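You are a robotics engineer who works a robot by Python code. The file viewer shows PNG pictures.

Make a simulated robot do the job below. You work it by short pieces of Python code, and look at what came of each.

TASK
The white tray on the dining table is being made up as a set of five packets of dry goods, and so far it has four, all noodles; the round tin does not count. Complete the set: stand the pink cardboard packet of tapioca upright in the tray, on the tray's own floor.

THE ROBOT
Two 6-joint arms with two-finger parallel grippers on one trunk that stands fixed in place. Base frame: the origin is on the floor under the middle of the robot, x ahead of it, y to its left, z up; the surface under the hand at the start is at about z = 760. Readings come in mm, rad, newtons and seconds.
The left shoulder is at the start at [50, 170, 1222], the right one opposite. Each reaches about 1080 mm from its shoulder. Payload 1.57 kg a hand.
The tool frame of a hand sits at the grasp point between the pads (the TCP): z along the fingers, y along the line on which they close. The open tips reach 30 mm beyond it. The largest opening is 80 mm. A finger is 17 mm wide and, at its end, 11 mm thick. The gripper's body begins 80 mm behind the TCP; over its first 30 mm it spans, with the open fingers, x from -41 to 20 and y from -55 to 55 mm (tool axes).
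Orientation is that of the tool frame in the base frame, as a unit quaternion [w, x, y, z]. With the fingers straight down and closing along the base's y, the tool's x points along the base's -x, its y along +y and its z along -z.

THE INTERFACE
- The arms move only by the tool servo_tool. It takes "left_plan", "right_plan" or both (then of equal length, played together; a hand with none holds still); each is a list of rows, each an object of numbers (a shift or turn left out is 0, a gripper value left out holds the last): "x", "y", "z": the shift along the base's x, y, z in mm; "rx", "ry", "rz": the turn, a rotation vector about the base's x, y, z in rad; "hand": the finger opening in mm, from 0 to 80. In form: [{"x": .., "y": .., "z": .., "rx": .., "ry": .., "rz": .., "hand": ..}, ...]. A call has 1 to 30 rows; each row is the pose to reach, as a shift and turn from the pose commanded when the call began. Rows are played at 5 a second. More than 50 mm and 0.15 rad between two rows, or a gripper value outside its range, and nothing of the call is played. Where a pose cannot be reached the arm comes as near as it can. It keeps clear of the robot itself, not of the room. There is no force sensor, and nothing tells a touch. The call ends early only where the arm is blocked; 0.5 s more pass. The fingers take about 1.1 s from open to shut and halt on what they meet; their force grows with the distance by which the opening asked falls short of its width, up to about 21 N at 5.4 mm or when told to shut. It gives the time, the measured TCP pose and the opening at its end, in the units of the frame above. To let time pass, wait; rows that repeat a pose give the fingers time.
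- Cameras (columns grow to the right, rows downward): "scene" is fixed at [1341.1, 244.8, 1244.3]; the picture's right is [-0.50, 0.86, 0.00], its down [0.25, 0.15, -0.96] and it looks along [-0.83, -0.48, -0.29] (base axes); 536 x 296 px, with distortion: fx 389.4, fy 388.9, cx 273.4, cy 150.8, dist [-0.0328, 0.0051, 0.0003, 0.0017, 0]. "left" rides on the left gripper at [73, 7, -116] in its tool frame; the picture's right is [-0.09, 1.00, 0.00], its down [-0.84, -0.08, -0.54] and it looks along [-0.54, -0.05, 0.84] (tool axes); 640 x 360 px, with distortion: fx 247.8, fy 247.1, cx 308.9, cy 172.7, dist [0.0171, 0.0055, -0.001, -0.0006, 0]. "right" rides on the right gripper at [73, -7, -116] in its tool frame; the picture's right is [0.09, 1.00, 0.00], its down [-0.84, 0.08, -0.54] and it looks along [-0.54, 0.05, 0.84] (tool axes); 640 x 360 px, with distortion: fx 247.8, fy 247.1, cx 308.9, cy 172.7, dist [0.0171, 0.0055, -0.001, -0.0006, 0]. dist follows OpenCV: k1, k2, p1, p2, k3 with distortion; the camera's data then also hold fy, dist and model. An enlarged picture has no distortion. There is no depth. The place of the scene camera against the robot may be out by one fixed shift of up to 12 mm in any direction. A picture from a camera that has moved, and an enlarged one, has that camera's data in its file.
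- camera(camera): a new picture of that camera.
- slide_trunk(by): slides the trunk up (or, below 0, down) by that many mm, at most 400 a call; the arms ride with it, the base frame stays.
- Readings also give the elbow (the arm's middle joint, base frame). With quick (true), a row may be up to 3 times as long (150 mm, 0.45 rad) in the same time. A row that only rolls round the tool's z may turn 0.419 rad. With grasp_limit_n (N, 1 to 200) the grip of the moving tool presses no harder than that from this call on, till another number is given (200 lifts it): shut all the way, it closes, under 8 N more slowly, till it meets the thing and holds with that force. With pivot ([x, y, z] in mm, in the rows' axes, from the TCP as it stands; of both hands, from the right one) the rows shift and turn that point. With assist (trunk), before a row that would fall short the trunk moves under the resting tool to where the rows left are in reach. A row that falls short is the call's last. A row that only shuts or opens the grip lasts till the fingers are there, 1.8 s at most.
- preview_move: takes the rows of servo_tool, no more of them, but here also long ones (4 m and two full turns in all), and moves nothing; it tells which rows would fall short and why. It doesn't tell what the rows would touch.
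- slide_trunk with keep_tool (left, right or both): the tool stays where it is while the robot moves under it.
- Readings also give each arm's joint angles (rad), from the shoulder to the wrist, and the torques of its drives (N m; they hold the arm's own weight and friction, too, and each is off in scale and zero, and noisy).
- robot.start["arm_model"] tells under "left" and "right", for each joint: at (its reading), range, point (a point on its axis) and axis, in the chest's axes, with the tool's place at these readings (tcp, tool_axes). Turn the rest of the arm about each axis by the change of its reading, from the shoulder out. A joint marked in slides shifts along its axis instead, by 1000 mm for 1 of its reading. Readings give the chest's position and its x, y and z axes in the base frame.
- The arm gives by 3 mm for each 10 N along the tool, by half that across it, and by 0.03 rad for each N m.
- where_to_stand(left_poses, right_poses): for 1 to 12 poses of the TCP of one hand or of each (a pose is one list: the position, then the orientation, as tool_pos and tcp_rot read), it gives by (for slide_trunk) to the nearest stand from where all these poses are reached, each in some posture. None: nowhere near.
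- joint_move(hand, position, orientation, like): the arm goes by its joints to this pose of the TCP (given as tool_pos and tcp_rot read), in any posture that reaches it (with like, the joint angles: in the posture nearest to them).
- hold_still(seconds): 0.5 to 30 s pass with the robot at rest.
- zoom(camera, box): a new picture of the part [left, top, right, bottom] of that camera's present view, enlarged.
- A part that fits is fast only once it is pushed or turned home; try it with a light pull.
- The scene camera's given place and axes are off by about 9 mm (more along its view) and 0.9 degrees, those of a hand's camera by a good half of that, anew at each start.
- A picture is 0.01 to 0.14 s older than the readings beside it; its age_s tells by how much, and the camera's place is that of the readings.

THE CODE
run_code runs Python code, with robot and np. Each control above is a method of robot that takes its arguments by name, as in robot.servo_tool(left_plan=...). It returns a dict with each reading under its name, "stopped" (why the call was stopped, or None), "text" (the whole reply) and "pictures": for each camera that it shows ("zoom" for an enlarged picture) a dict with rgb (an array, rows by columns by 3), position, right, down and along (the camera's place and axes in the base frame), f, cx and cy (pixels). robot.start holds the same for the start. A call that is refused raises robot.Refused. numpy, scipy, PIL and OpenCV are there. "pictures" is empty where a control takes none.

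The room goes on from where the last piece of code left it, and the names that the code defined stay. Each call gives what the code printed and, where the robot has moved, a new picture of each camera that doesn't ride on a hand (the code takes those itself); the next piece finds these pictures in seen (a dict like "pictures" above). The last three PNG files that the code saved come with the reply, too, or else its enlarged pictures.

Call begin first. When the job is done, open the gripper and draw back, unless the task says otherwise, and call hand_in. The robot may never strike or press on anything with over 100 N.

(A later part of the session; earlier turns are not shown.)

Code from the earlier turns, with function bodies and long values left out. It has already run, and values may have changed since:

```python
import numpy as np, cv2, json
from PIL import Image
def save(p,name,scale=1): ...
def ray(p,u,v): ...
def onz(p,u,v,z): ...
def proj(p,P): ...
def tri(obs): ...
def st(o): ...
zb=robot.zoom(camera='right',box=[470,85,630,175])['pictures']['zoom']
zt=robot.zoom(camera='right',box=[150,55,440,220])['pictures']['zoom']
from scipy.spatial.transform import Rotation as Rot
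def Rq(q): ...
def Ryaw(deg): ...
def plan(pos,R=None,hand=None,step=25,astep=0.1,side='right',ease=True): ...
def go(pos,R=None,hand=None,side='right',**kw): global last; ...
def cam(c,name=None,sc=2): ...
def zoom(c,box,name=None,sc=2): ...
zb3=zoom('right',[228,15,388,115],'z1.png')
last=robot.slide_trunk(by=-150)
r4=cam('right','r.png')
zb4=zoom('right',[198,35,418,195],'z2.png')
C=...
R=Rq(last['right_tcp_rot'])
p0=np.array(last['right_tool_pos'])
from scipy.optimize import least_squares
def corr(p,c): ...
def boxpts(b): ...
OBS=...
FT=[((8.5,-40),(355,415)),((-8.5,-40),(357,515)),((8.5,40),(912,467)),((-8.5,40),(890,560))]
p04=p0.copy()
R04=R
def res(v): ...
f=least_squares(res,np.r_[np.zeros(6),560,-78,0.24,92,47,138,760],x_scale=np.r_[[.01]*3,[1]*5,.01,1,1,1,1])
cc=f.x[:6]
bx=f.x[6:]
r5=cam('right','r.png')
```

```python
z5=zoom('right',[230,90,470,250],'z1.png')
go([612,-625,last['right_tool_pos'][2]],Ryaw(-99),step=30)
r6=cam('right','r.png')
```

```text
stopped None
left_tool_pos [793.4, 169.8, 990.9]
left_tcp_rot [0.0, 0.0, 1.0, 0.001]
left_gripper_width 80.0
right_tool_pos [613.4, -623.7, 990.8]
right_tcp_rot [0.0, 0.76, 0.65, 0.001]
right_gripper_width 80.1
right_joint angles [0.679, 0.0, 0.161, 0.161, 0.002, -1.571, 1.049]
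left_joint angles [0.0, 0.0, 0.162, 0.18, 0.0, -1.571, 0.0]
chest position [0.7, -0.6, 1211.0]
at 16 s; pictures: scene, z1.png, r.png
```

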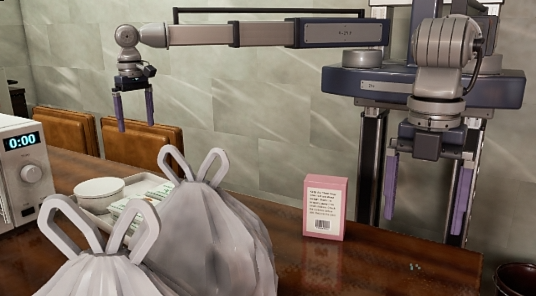

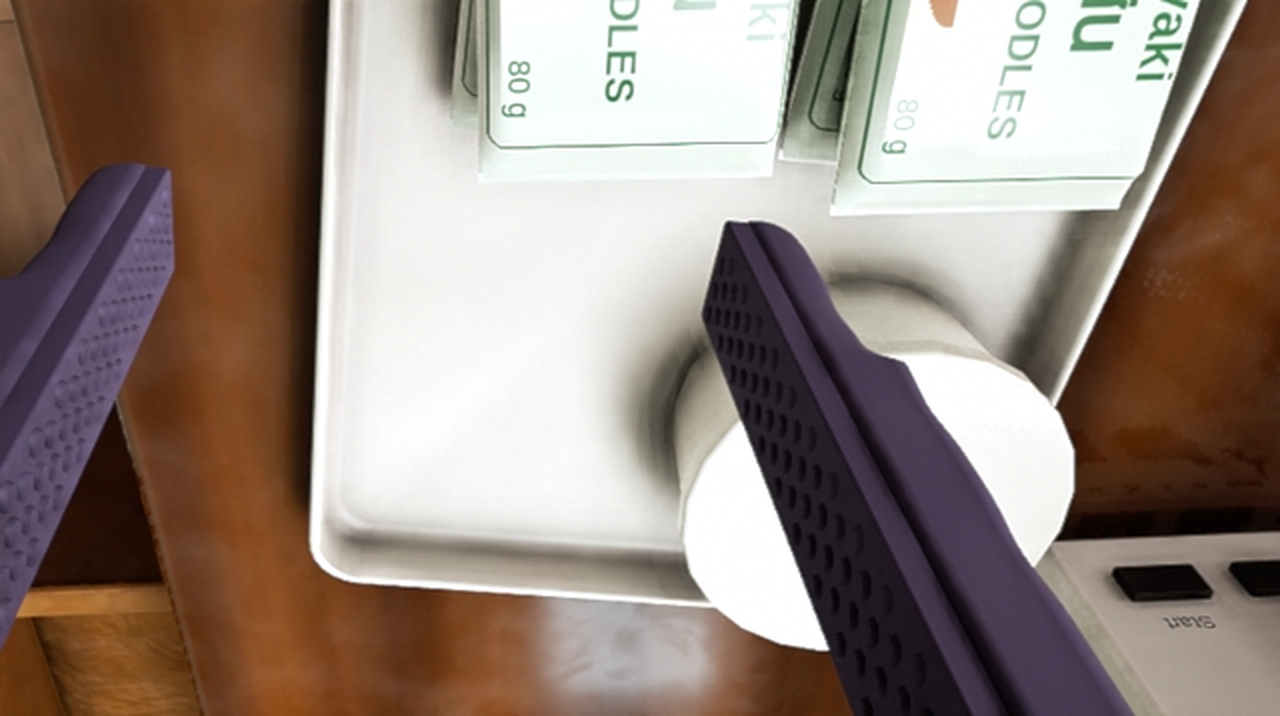

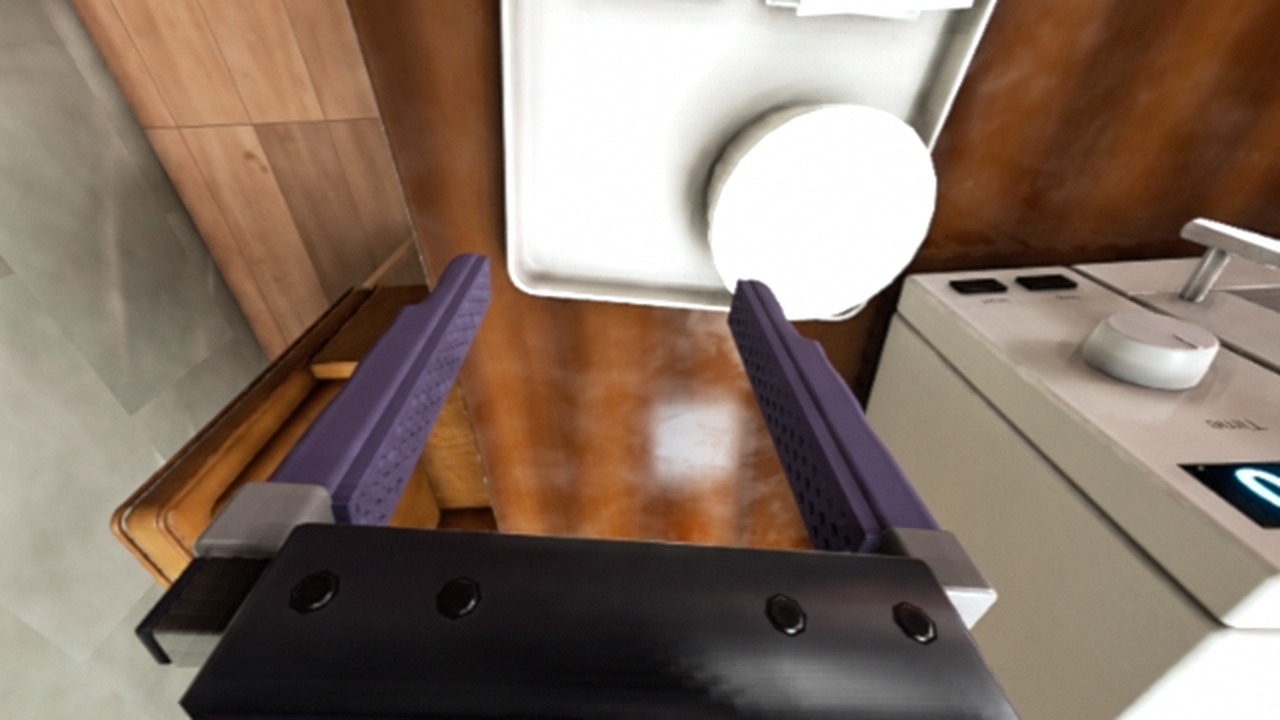

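```python
z6=zoom('right',[230,0,490,170])
Z5=corr(z5,cc);R6=corr(r6,cc);R5=corr(r5,cc);ZT=corr(zt,cc);Z6=corr(z6,cc)
print('rim corner',tri([(Z5,320/2,568/2),(R6,515/2,286/2),(ZT,203/2,88/2)]))
print('floor corner',tri([(Z5,343/2,522/2),(R6,531/2,263/2)]))
print('noodle top corner',tri([(Z5,480/2,181/2),(ZT,595/2,296/2)]),tri([(Z5,772/2,176/2),(ZT,581/2,465/2)]))
print('noodle low corner',tri([(Z5,452/2,125/2),(ZT,613/2,256/2)]))
print('noodle2',tri([(Z5,831/2,215/2),(R6,797/2,15/2),(ZT,551/2,491/2)]),tri([(Z5,780/2,161/2),(R6,767/2,5/2),(ZT,569/2,449/2)]))
for uv in [(365,20),(352,300),(345,515),(500,535),(675,545),(680,400),(705,350),(860,283)]: print(uv,onz(Z5,uv[0]/2,uv[1]/2,765))
for H in (810,820,830):
    print(H,[onz(R6,u/2,v/2,H) for u,v in [(709,225),(740,150),(830,104),(936,190),(800,320)]],[onz(Z5,u/2,v/2,H) for u,v in [(683,530),(920,352),(1074,470),(815,650)]])
def foot(p,x,y,a,name,z=765):
    im=cv2.resize(p['rgb'],None,fx=2,fy=2,interpolation=cv2.INTER_CUBIC)
    D=boxpts([x,y,np.radians(a),93,46.5,137.4,z])
    P=proj(corr(p,cc),np.array([D[k] for k in ('bnl','bfl','bfr','bnr')]))*2
    cv2.polylines(im,[P.astype(np.int32)],True,(255,0,0),2);Image.fromarray(im).save(name)
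foot(z5,612,-620,-9,'z1.png');foot(z6,612,-620,-9,'z2.png');foot(zt,612,-620,-9,'z3.png')
```

```text
rim corner (array([ 539.5, -698.1,  791.5]), [1.7, 3.1, 1.9])
floor corner (array([ 546.5, -696.1,  764.7]), [0.8, 0.8])
noodle top corner (array([ 606.2, -531.3,  812.9]), [1.0, 1.0]) (array([ 688.2, -532.6,  818.3]), [0.3, 0.3])
noodle low corner (array([ 598.6, -525.8,  781.4]), [1.0, 1.0])
noodle2 (array([ 709.9, -550.3,  808. ]), [0.5, 2.9, 3.3]) (array([ 701.8, -544.6,  779.1]), [0.4, 3.0, 3.4])
(365, 20) [ 574.3 -497.7  765. ]
(352, 300) [ 560.  -594.7  765. ]
(345, 515) [ 546.9 -692.4  765. ]
(500, 535) [ 608.6 -706.6  765. ]
(675, 545) [ 680.  -716.3  765. ]
(680, 400) [ 678.1 -644.3  765. ]
(705, 350) [ 686.  -622.8  765. ]
(860, 283) [ 738.6 -598.2  765. ]
810 [array([ 670.2, -658.2,  810. ]), array([ 685.8, -615.2,  810. ]), array([ 732.7, -594.4,  810. ]), array([ 803.8, -644.9,  810. ]), array([ 736.4, -729.9,  810. ])] [array([ 672.6, -668.9,  810. ]), array([ 743.7, -599.2,  810. ]), array([ 804.3, -649.9,  810. ]), array([ 726.4, -732.1,  810. ])]
820 [array([ 668.5, -654.7,  820. ]), array([ 683.6, -613.1,  820. ]), array([ 728.9, -593. ,  820. ]), array([ 797.6, -641.9,  820. ]), array([ 732.4, -724. ,  820. ])] [array([ 670.4, -660.1,  820. ]), array([ 739.1, -592.7,  820. ]), array([ 797.6, -641.8,  820. ]), array([ 722.3, -721.2,  820. ])]
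830 [array([ 666.7, -651.2,  830. ]), array([ 681.3, -611. ,  830. ]), array([ 725. , -591.6,  830. ]), array([ 791.3, -638.8,  830. ]), array([ 728.5, -718.1,  830. ])] [array([ 668.1, -651.3,  830. ]), array([ 734.4, -586.3,  830. ]), array([ 790.9, -633.6,  830. ]), array([ 718.3, -710.3,  830. ])]
at 16 s; pictures: z1.png, z2.png, z3.png
```

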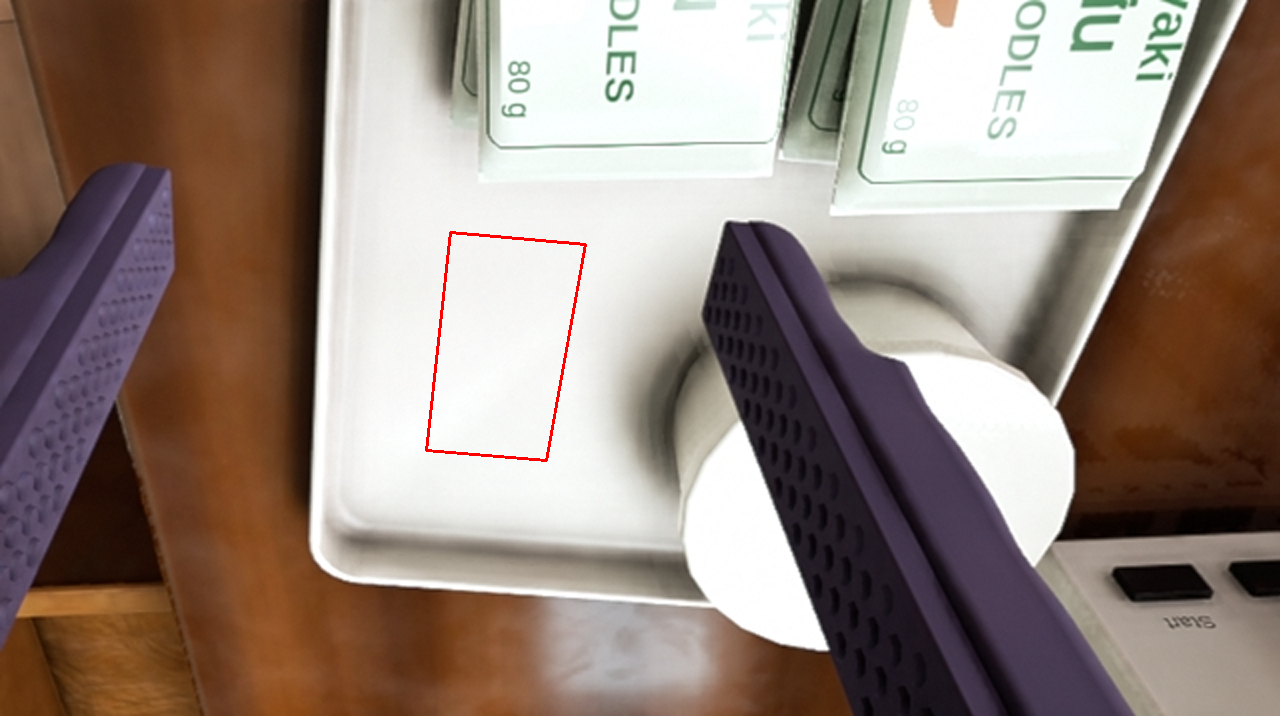

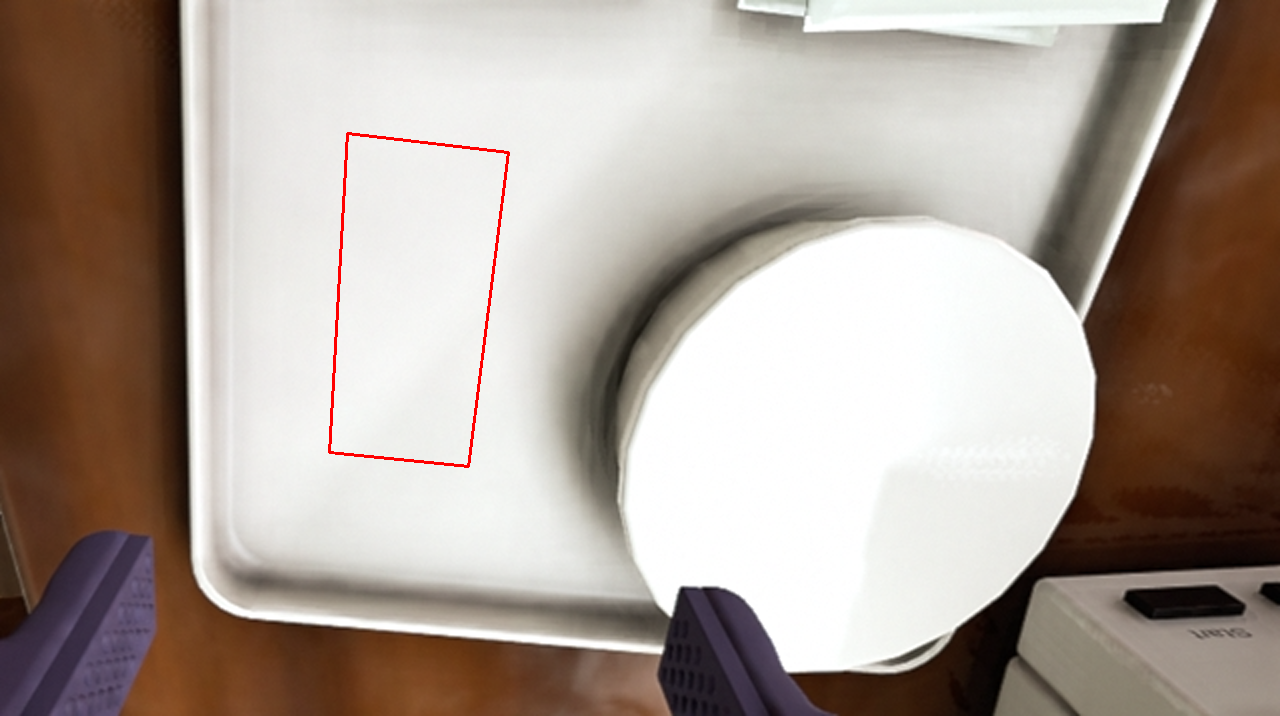

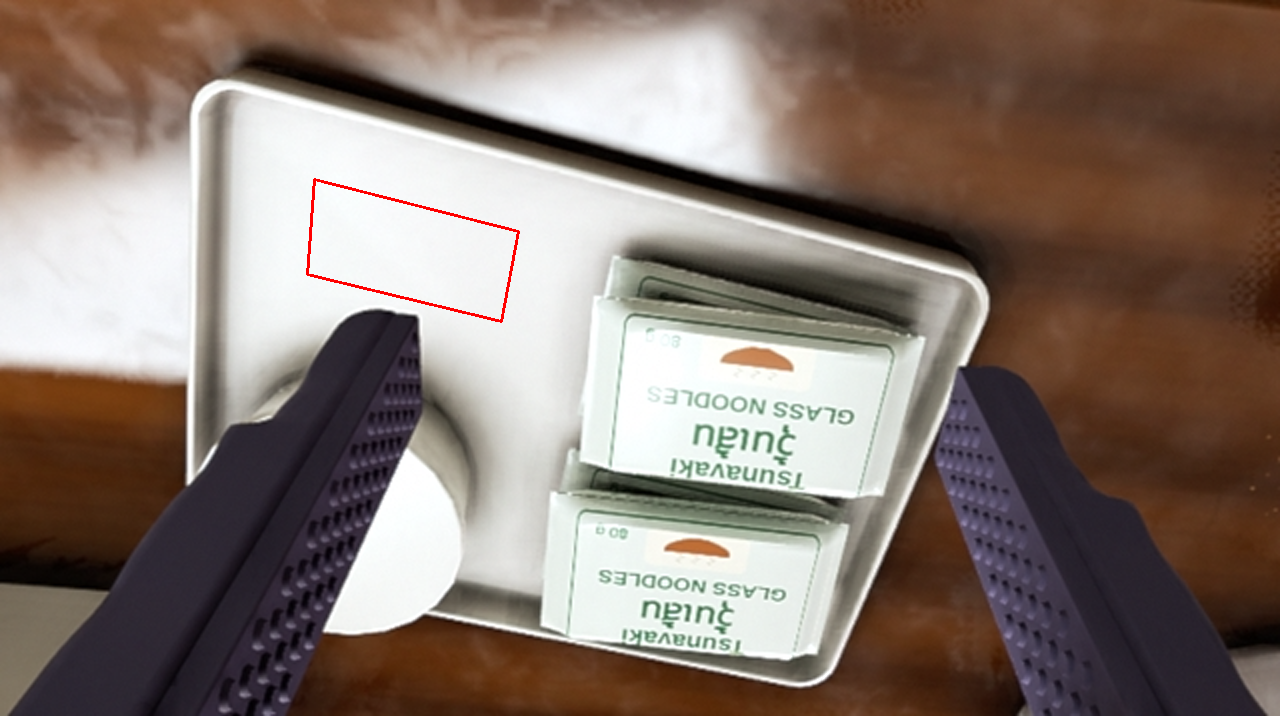

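```python
go([560.3,-73.8,last['right_tool_pos'][2]],Ryaw(-75.7),step=32)
last=robot.slide_trunk(by=-45); st(last)
r7=cam('right')
def drawbox(p,b,name):
    im=cv2.resize(p['rgb'],None,fx=2,fy=2,interpolation=cv2.INTER_CUBIC)
    D=boxpts(b)
    for k in 'tb':
        P=(proj(corr(p,cc),np.array([D[k+n] for n in ('nl','fl','fr','nr')]))+.25)*2
        cv2.polylines(im,[P.round().astype(np.int32)],True,(0,255,0) if k=='t' else (0,0,255),1)
    Image.fromarray(im).save(name)
drawbox(r7,bx,'r.png')
```

```text
stopped None
left_tool_pos [792.6, 169.8, 990.2]
left_tcp_rot [0.0, 0.0, 1.0, 0.0]
left_gripper_width 80.0
right_tool_pos [558.3, -72.0, 990.1]
right_tcp_rot [0.002, 0.617, 0.787, -0.001]
right_gripper_width 80.1
right_joint angles [-0.19, 0.0, 0.059, 0.059, -0.005, -1.569, 1.52]
left_joint angles [0.0, 0.0, 0.162, 0.18, 0.0, -1.571, 0.0]
chest position [0.7, -0.1, 1211.6]
stopped None
left_tool_pos [792.7, 170.8, 946.4]
left_tcp_rot [0.0, 0.0, 1.0, 0.0]
left_gripper_width 80.0
right_tool_pos [559.9, -72.9, 945.6]
right_tcp_rot [0.002, 0.617, 0.787, -0.001]
right_gripper_width 80.1
right_joint angles [-0.188, 0.0, 0.059, 0.059, -0.005, -1.569, 1.518]
left_joint angles [0.0, 0.0, 0.162, 0.18, 0.0, -1.571, 0.0]
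chest position [0.9, -1.1, 1166.3]
at 22 s; pictures: scene, r.png
```

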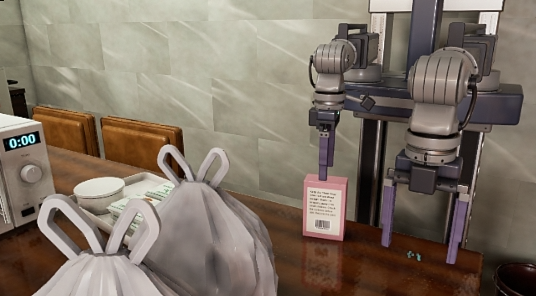

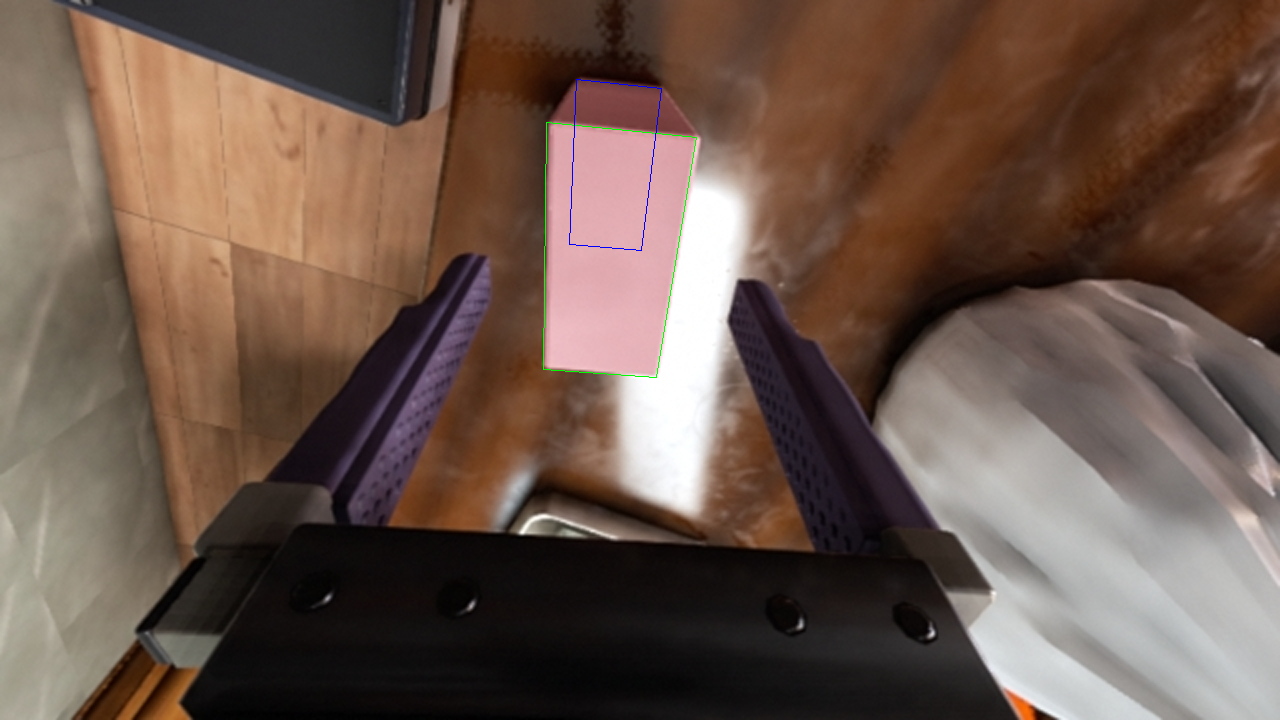

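```python
last=robot.slide_trunk(by=-70); st(last)
r8=cam('right'); drawbox(r8,bx,'r.png')
l8=cam('left','l.png',1)
```

```text
stopped None
left_tool_pos [793.5, 169.0, 875.8]
left_tcp_rot [0.0, 0.0, 1.0, 0.0]
left_gripper_width 80.0
right_tool_pos [559.1, -72.4, 876.4]
right_tcp_rot [0.002, 0.617, 0.787, -0.001]
right_gripper_width 80.1
right_joint angles [-0.188, 0.0, 0.059, 0.059, -0.005, -1.569, 1.518]
left_joint angles [0.0, 0.0, 0.162, 0.18, 0.0, -1.571, 0.0]
chest position [0.4, -0.9, 1095.1]
at 24 s; pictures: scene, r.png, l.png
```

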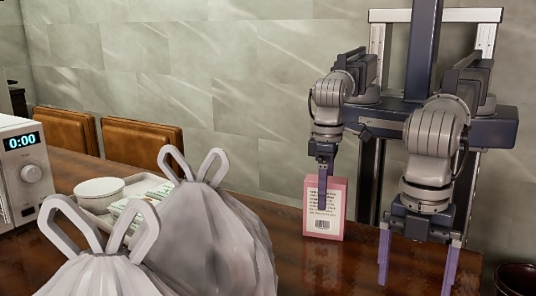

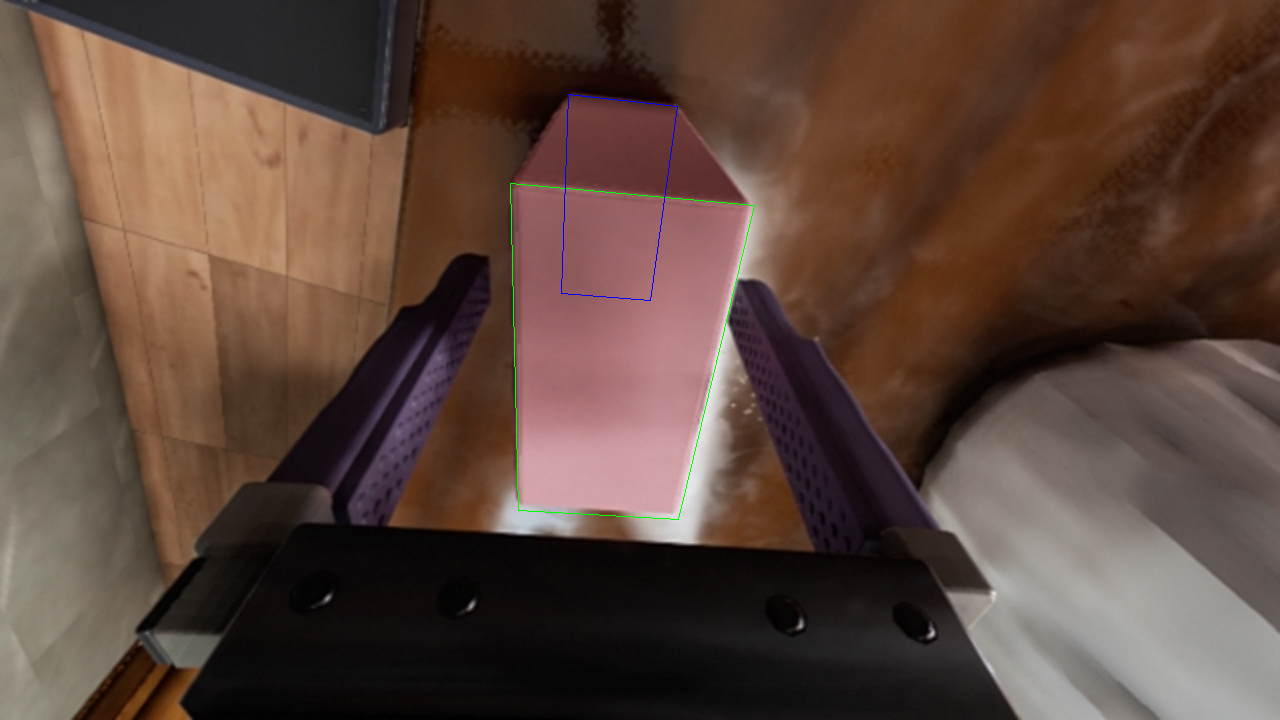

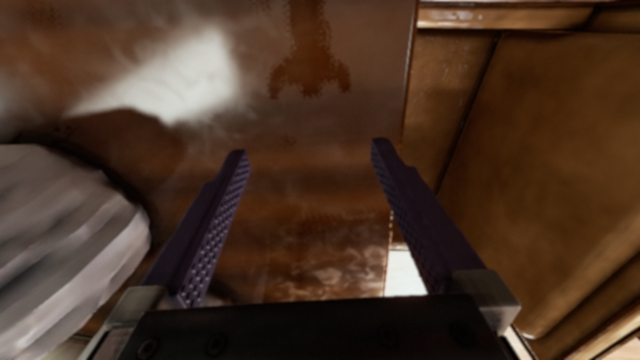

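```python
last=robot.servo_tool(right_plan=[dict(x=0.5,y=-0.7,hand=58)]*3); st(last)
last=robot.servo_tool(right_plan=[dict(hand=0)]*3,grasp_limit_n=16); st(last)
last=robot.hold_still(seconds=0.5); st(last)
grasp=last
r9=cam('right'); drawbox(r9,bx,'r.png')
```

```text
stopped None
left_tool_pos [793.6, 169.0, 875.7]
left_tcp_rot [0.0, 0.0, 1.0, 0.0]
left_gripper_width 80.0
right_tool_pos [559.3, -72.6, 876.3]
right_tcp_rot [0.002, 0.617, 0.787, -0.001]
right_gripper_width 57.8
right_joint angles [-0.188, 0.0, 0.059, 0.059, -0.005, -1.571, 1.518]
left_joint angles [0.0, 0.0, 0.162, 0.18, 0.0, -1.571, 0.0]
chest position [0.5, -0.9, 1095.1]
stopped None
left_tool_pos [793.5, 169.0, 875.8]
left_tcp_rot [0.0, 0.0, 1.0, 0.0]
left_gripper_width 80.0
right_tool_pos [559.5, -72.9, 876.3]
right_tcp_rot [0.001, 0.618, 0.786, -0.004]
right_gripper_width 48.0
right_joint angles [-0.188, 0.0, 0.059, 0.059, -0.005, -1.573, 1.518]
left_joint angles [0.0, 0.0, 0.162, 0.18, 0.0, -1.571, 0.0]
chest position [0.4, -0.9, 1095.1]
stopped None
left_tool_pos [793.5, 169.0, 875.8]
left_tcp_rot [0.0, 0.0, 1.0, 0.0]
left_gripper_width 80.0
right_tool_pos [559.5, -72.9, 876.3]
right_tcp_rot [0.001, 0.618, 0.786, -0.004]
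right_gripper_width 48.0
right_joint angles [-0.188, 0.0, 0.059, 0.059, -0.005, -1.573, 1.518]
left_joint angles [0.0, 0.0, 0.162, 0.18, 0.0, -1.571, 0.0]
chest position [0.4, -0.9, 1095.1]
at 27 s; pictures: scene, r.png
```

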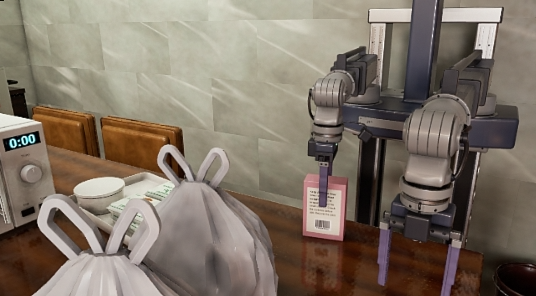

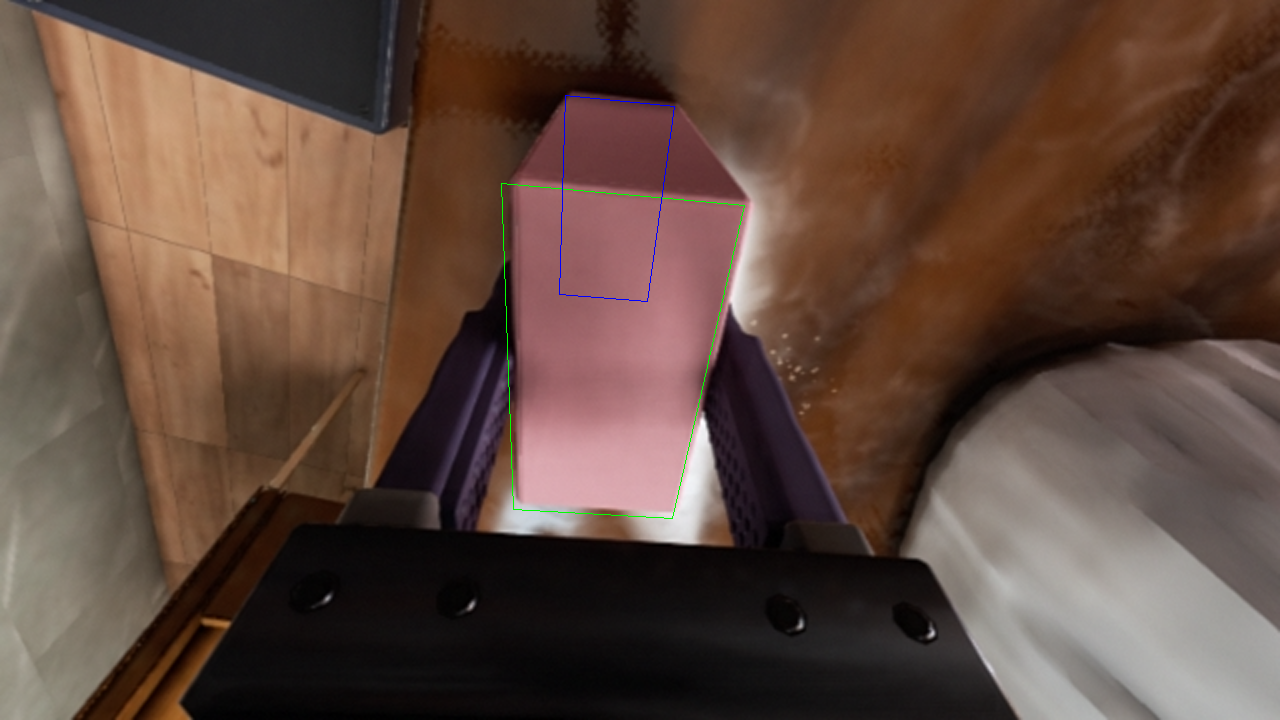

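```python
last=robot.slide_trunk(by=20); st(last)
r10=cam('right','r0.png',1)
last=robot.slide_trunk(by=100); st(last)
r11=cam('right','r.png')
zs=zoom('scene',[250,90,410,230],'z1.png')
```

```text
stopped None
left_tool_pos [793.6, 171.1, 897.7]
left_tcp_rot [0.0, 0.0, 1.0, 0.0]
left_gripper_width 80.0
right_tool_pos [559.7, -73.4, 897.9]
right_tcp_rot [0.001, 0.618, 0.786, -0.003]
right_gripper_width 48.0
right_joint angles [-0.188, 0.0, 0.059, 0.059, -0.005, -1.573, 1.518]
left_joint angles [0.0, 0.0, 0.162, 0.18, 0.0, -1.571, 0.0]
chest position [1.2, 0.5, 1117.6]
stopped None
left_tool_pos [792.9, 170.8, 995.4]
left_tcp_rot [0.0, 0.0, 1.0, 0.0]
left_gripper_width 80.0
right_tool_pos [560.2, -74.6, 995.7]
right_tcp_rot [0.001, 0.618, 0.786, -0.004]
right_gripper_width 20.0
right_joint angles [-0.187, 0.0, 0.059, 0.059, -0.005, -1.574, 1.517]
left_joint angles [0.0, 0.0, 0.162, 0.18, 0.0, -1.571, 0.0]
chest position [-0.1, 0.6, 1217.4]
at 30 s; pictures: scene, r0.png, r.png, z1.png
```

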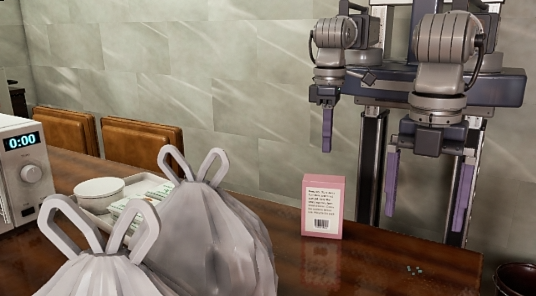

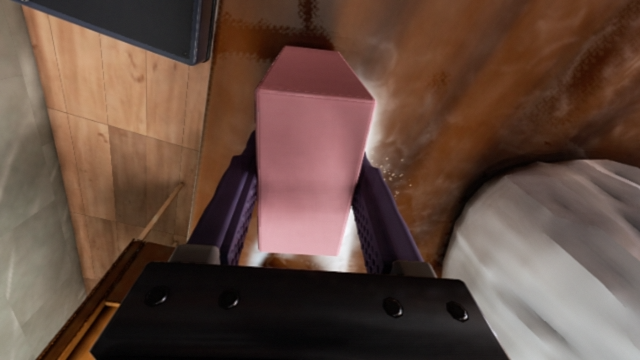

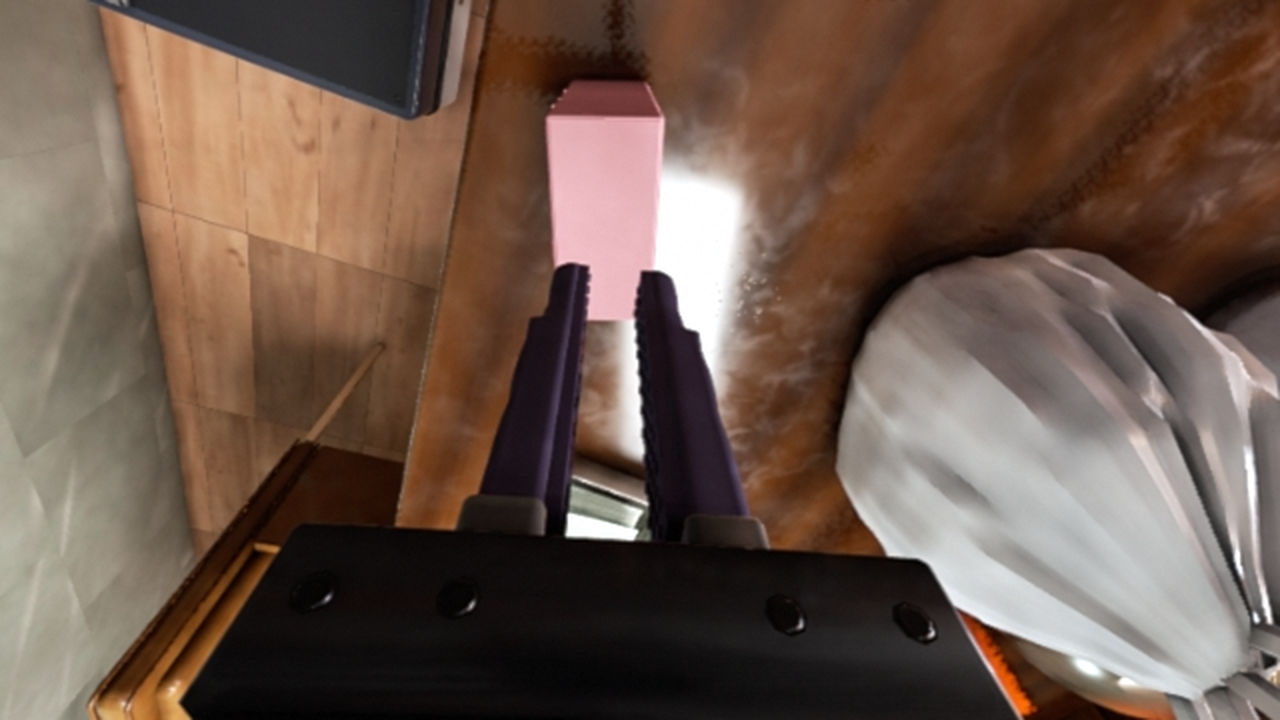

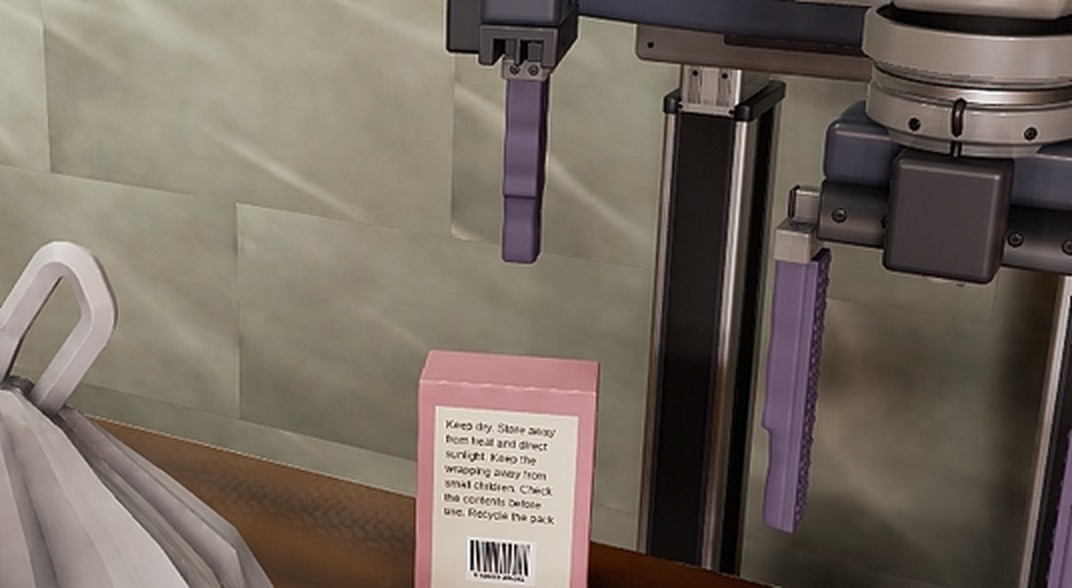

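```python
print(grasp['text']);print(last['text'])
a=r9['rgb'][30:280,230:400];b=r10['rgb'][30:280,230:400]
Image.fromarray(np.hstack([a,b])).resize((340*3,250*3),Image.LANCZOS).save('cmp.png')
o=robot.hold_still(seconds=0.5);print(o['right_gripper_width'])
last=robot.servo_tool(right_plan=[dict(hand=80)],grasp_limit_n=200); st(last)
zb5=zoom('right',[198,25,418,185],'z1.png')
zs=zoom('scene',[280,160,370,250],'z2.png')
```

```text
time_s: 26.8
left_tool_pos: [793.5, 169.0, 875.8]
left_tcp_rot: [0.0, 0.0, 1.0, 0.0]
left_gripper_width: 80.0
left_joint angles: [0.0, 0.0, 0.162, 0.18, 0.0, -1.571, 0.0]
left_joint torques: [0.11, -0.01, -0.35, 0.29, 0.02, -0.05, -0.01]
left_elbow: [695.8, 166.7, 1097.9]
right_tool_pos: [559.5, -72.9, 876.3]
right_tcp_rot: [0.001, 0.618, 0.786, -0.004]
right_gripper_width: 48.0
right_joint angles: [-0.188, 0.0, 0.059, 0.059, -0.005, -1.573, 1.518]
right_joint torques: [0.0, 0.07, 1.19, 1.46, -0.01, 0.34, -0.03]
right_elbow: [461.0, -92.6, 1097.2]
trunk travel left (down, up): [-602.0, 368.0]
chest position: [0.4, -0.9, 1095.1]
chest axes: [[1.0, 0.0, -0.0005], [0.0, 1.0, -0.0001], [0.0005, 0.0001, 1.0]]
time_s: 29.8
left_tool_pos: [792.9, 170.8, 995.4]
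left_tcp_rot: [0.0, 0.0, 1.0, 0.0]
left_gripper_width: 80.0
left_joint angles: [0.0, 0.0, 0.162, 0.18, 0.0, -1.571, 0.0]
left_joint torques: [0.08, 0.0, -0.21, 0.15, 0.0, -0.06, -0.01]
left_elbow: [694.4, 169.8, 1216.1]
right_tool_pos: [560.2, -74.6, 995.7]
right_tcp_rot: [0.001, 0.618, 0.786, -0.004]
right_gripper_width: 20.0
right_joint angles: [-0.187, 0.0, 0.059, 0.059, -0.005, -1.574, 1.517]
right_joint torques: [-0.58, 0.06, -0.38, 0.11, -0.01, -0.03, 0.0]
right_elbow: [459.7, -94.0, 1216.6]
trunk travel left (down, up): [-722.0, 248.0]
chest position: [-0.1, 0.6, 1217.4]
chest axes: [[1.0, 0.0, -0.0006], [0.0, 1.0, -0.0001], [0.0006, 0.0001, 1.0]]
0.1
stopped None
left_tool_pos [792.9, 170.7, 995.5]
left_tcp_rot [0.0, 0.0, 1.0, 0.0]
left_gripper_width 80.0
right_tool_pos [560.0, -74.4, 995.7]
right_tcp_rot [0.0, 0.617, 0.787, -0.001]
right_gripper_width 79.9
right_joint angles [-0.187, 0.0, 0.059, 0.059, -0.003, -1.573, 1.517]
left_joint angles [0.0, 0.0, 0.162, 0.18, 0.0, -1.571, 0.0]
chest position [-0.1, 0.6, 1217.4]
at 32 s; pictures: scene, cmp.png, z1.png, z2.png
```

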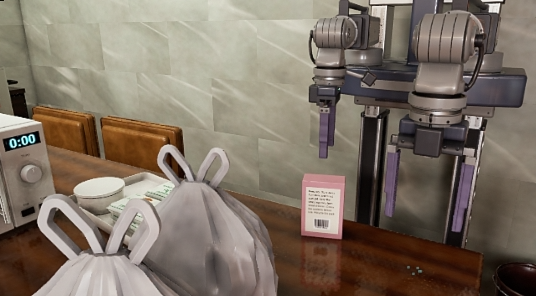

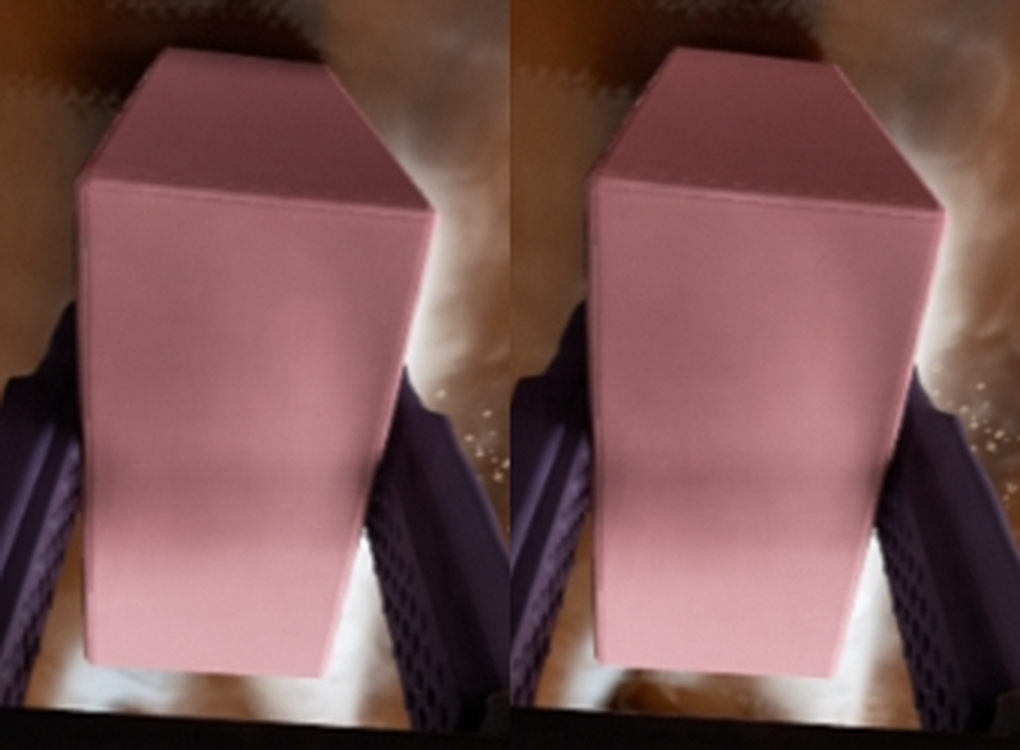

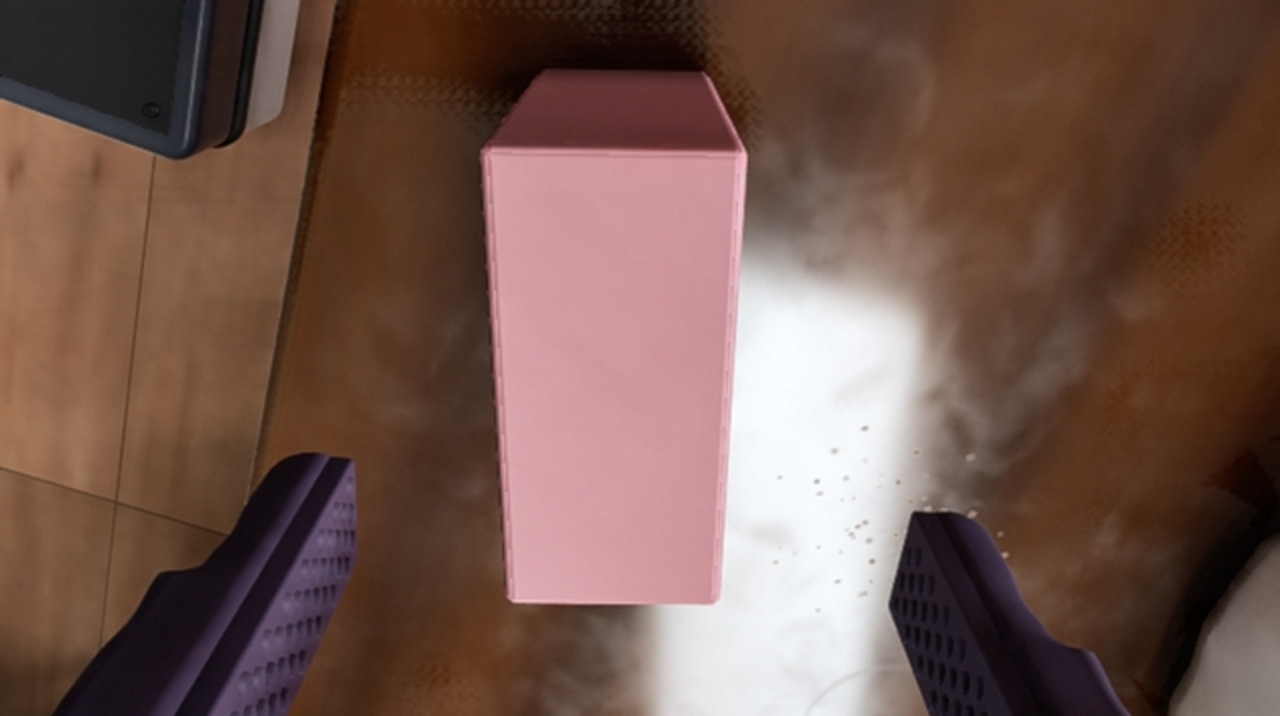

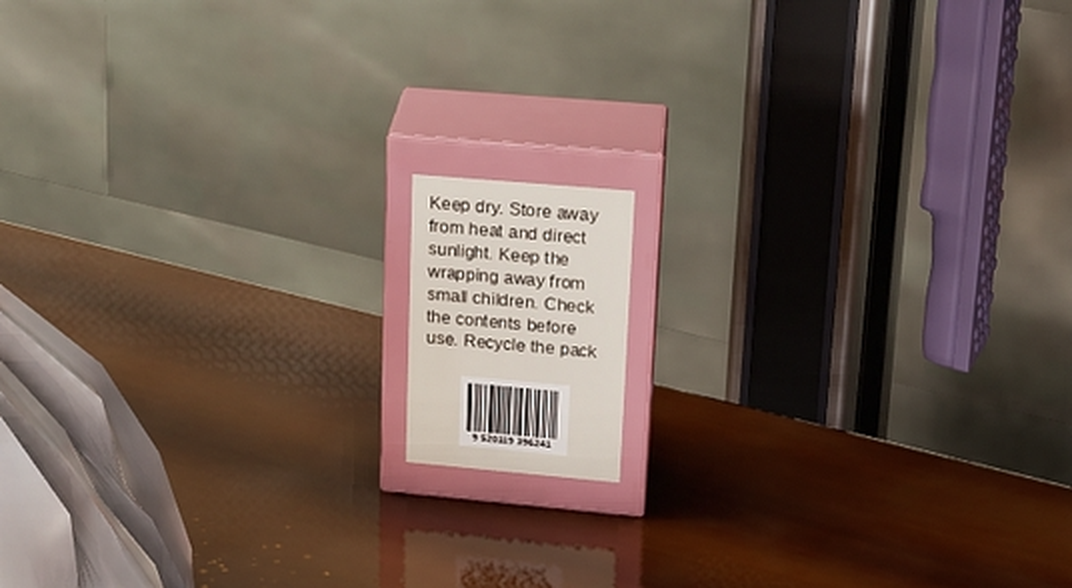

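```python
def fitbox(obs,b0,free=(0,1,2)):
    def rr(v):
        b=np.array(b0,float);b[list(free)]=v;D=boxpts(b);e=[]
        for p,n,a,c in obs:
            q=corr(p,cc);e+=list((proj(q,D[n])[0]-np.array([a,c])/2+.25)/p['f']*np.linalg.norm(D[n]-q['position']))
        return np.array(e)
    f=least_squares(rr,np.array(b0,float)[list(free)]);b=np.array(b0,float);b[list(free)]=f.x
    print(b,np.degrees(b[2]),f.fun);return b
bx2=fitbox([(zb5,'tnl',481,148),(zb5,'tfl',747,151),(zb5,'tnr',507,603),(zb5,'tfr',721,604),(zb5,'bnl',542,69),(zb5,'bfl',705,71)],bx)
go([bx2[0],bx2[1],last['right_tool_pos'][2]],Ryaw(np.degrees(bx2[2])-90))
last=robot.slide_trunk(by=-50); st(last)
r12=cam('right'); drawbox(r12,bx2,'r.png')
```

```text
[558.9 -78.7   0.3  92.8  46.2 137.4 762.2] 19.035099101461142 [ 0.2 -0.6 -0.5 -0.5  0.6  0.  -0.5  0.3 -0.3  0.3  0.4  0.4]
stopped None
left_tool_pos [792.9, 170.7, 995.5]
left_tcp_rot [0.0, 0.0, 1.0, 0.0]
left_gripper_width 80.0
right_tool_pos [559.4, -78.7, 995.8]
right_tcp_rot [0.003, 0.581, 0.814, 0.001]
right_gripper_width 79.9
right_joint angles [-0.178, 0.0, 0.058, 0.058, 0.0, -1.566, 1.415]
left_joint angles [0.0, 0.0, 0.162, 0.18, 0.0, -1.571, 0.0]
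chest position [-0.2, 0.5, 1217.4]
stopped None
left_tool_pos [793.3, 169.7, 946.2]
left_tcp_rot [0.0, 0.0, 1.0, 0.0]
left_gripper_width 80.0
right_tool_pos [559.2, -78.5, 945.5]
right_tcp_rot [0.002, 0.581, 0.814, 0.001]
right_gripper_width 79.9
right_joint angles [-0.178, 0.0, 0.058, 0.058, 0.0, -1.566, 1.417]
left_joint angles [0.0, 0.0, 0.162, 0.18, 0.0, -1.571, 0.0]
chest position [0.9, -1.0, 1165.6]
at 34 s; pictures: scene, r.png
```

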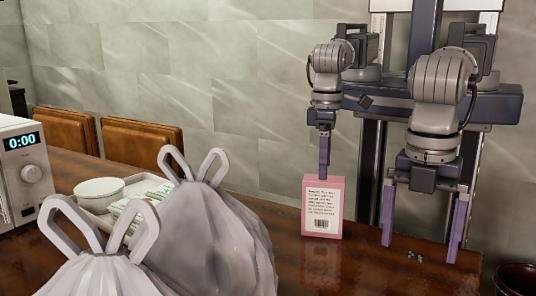

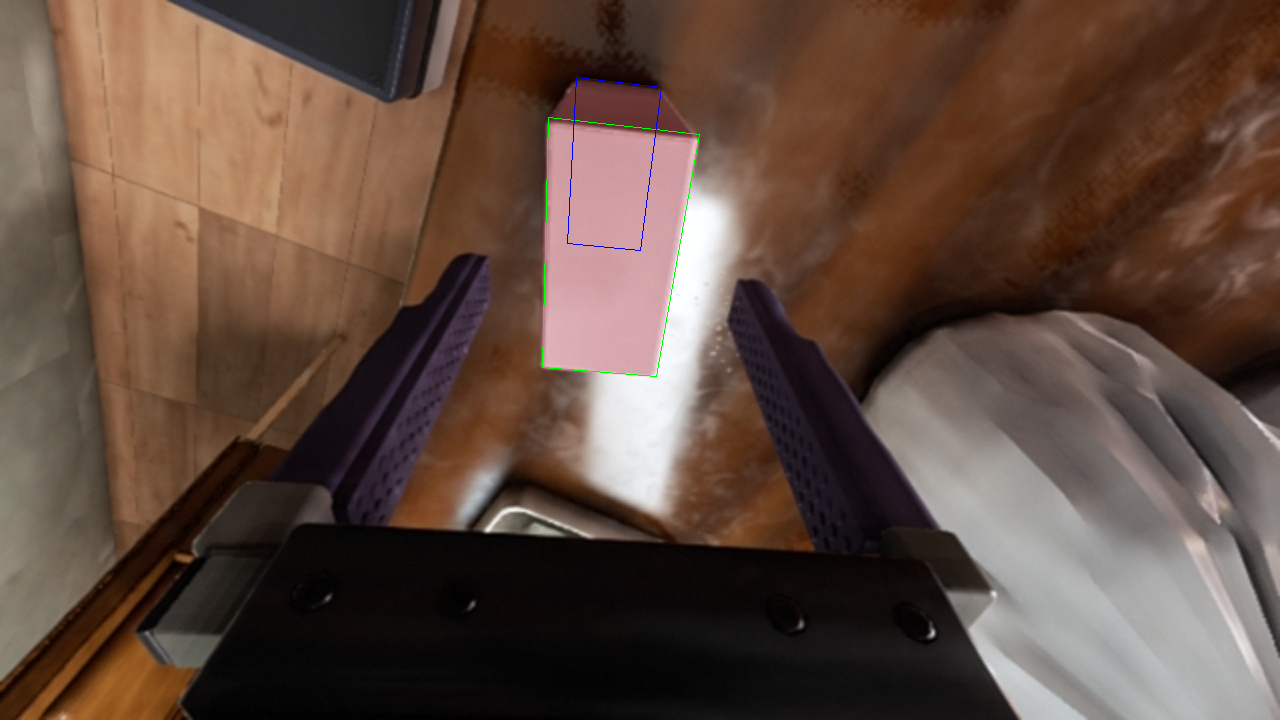

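```python
last=robot.slide_trunk(by=-95); st(last)
r13=cam('right'); drawbox(r13,bx2,'r0.png')
last=robot.servo_tool(right_plan=[dict(hand=58)]*2)
last=robot.servo_tool(right_plan=[dict(hand=0)],grasp_limit_n=200)
last=robot.hold_still(seconds=1.0); print(last['text'])
grasp=last
g0=cam('right')
last=robot.slide_trunk(by=15); print(last['text'])
g1=cam('right')
last=robot.hold_still(seconds=2.0); print(last['text'])
g2=cam('right')
def strip(ps,name):
    Image.fromarray(np.hstack([p['rgb'][30:290,220:420] for p in ps])).resize((400*len(ps),520),Image.LANCZOS).save(name)
strip([g0,g1,g2],'cmp.png')
zs=zoom('scene',[270,140,380,250],'z2.png')
```

```text
stopped None
left_tool_pos [793.5, 169.6, 850.2]
left_tcp_rot [0.0, 0.0, 1.0, 0.0]
left_gripper_width 80.0
right_tool_pos [558.4, -79.4, 850.1]
right_tcp_rot [0.002, 0.581, 0.814, 0.001]
right_gripper_width 79.9
right_joint angles [-0.178, 0.0, 0.058, 0.058, -0.002, -1.566, 1.417]
left_joint angles [0.0, 0.0, 0.162, 0.18, 0.0, -1.571, 0.0]
chest position [1.4, 0.7, 1071.1]
time_s: 39.4
left_tool_pos: [793.7, 169.8, 850.0]
left_tcp_rot: [0.0, 0.0, 1.0, 0.0]
left_gripper_width: 80.0
left_joint angles: [0.0, 0.0, 0.162, 0.18, 0.0, -1.571, 0.0]
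left_joint torques: [0.17, -0.01, 0.06, 0.39, 0.0, -0.07, -0.01]
left_elbow: [693.3, 171.4, 1070.5]
right_tool_pos: [558.7, -78.9, 850.5]
right_tcp_rot: [0.001, 0.581, 0.814, 0.0]
right_gripper_width: 47.9
right_joint angles: [-0.178, 0.0, 0.058, 0.058, -0.002, -1.569, 1.417]
right_joint torques: [0.64, 0.04, -1.74, -1.61, -0.23, -0.37, -0.04]
right_elbow: [458.7, -96.7, 1073.2]
trunk travel left (down, up): [-577.0, 393.0]
chest position: [1.5, 0.9, 1071.1]
chest axes: [[1.0, 0.0, -0.0006], [0.0, 1.0, -0.0002], [0.0006, 0.0002, 1.0]]
time_s: 40.3
left_tool_pos: [793.0, 170.4, 866.1]
left_tcp_rot: [0.0, 0.0, 1.0, 0.0]
left_gripper_width: 80.0
left_joint angles: [0.0, 0.0, 0.162, 0.18, 0.0, -1.571, 0.0]
left_joint torques: [-0.24, -0.04, -0.26, 0.38, -0.01, -0.05, 0.01]
left_elbow: [689.9, 169.8, 1084.9]
right_tool_pos: [559.1, -80.1, 867.8]
right_tcp_rot: [0.0, 0.581, 0.814, -0.001]
right_gripper_width: 47.9
right_joint angles: [-0.178, 0.0, 0.058, 0.058, -0.002, -1.571, 1.417]
right_joint torques: [0.26, 0.07, 0.13, 0.31, 0.05, -0.01, -0.05]
right_elbow: [458.6, -95.6, 1086.0]
trunk travel left (down, up): [-592.0, 378.0]
chest position: [1.2, 0.6, 1086.4]
chest axes: [[1.0, 0.0, -0.0009], [0.0, 1.0, -0.0001], [0.0009, 0.0001, 1.0]]
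time_s: 42.3
left_tool_pos: [793.0, 170.3, 866.0]
left_tcp_rot: [0.0, 0.0, 1.0, 0.0]
left_gripper_width: 80.0
left_joint angles: [0.0, 0.0, 0.162, 0.18, 0.0, -1.571, 0.0]
left_joint torques: [0.12, -0.02, -0.17, 0.27, 0.02, -0.06, -0.01]
left_elbow: [689.9, 169.8, 1084.9]
right_tool_pos: [559.0, -80.1, 867.7]
right_tcp_rot: [0.0, 0.581, 0.814, -0.001]
right_gripper_width: 47.9
right_joint angles: [-0.178, 0.0, 0.058, 0.058, -0.002, -1.571, 1.417]
right_joint torques: [-0.06, 0.07, -0.25, -0.09, 0.01, 0.01, -0.04]
right_elbow: [458.6, -95.6, 1086.0]
trunk travel left (down, up): [-592.0, 378.0]
chest position: [1.1, 0.6, 1086.3]
chest axes: [[1.0, 0.0, -0.0009], [0.0, 1.0, -0.0001], [0.0009, 0.0001, 1.0]]
at 42 s; pictures: scene, r0.png, cmp.png, z2.png
```

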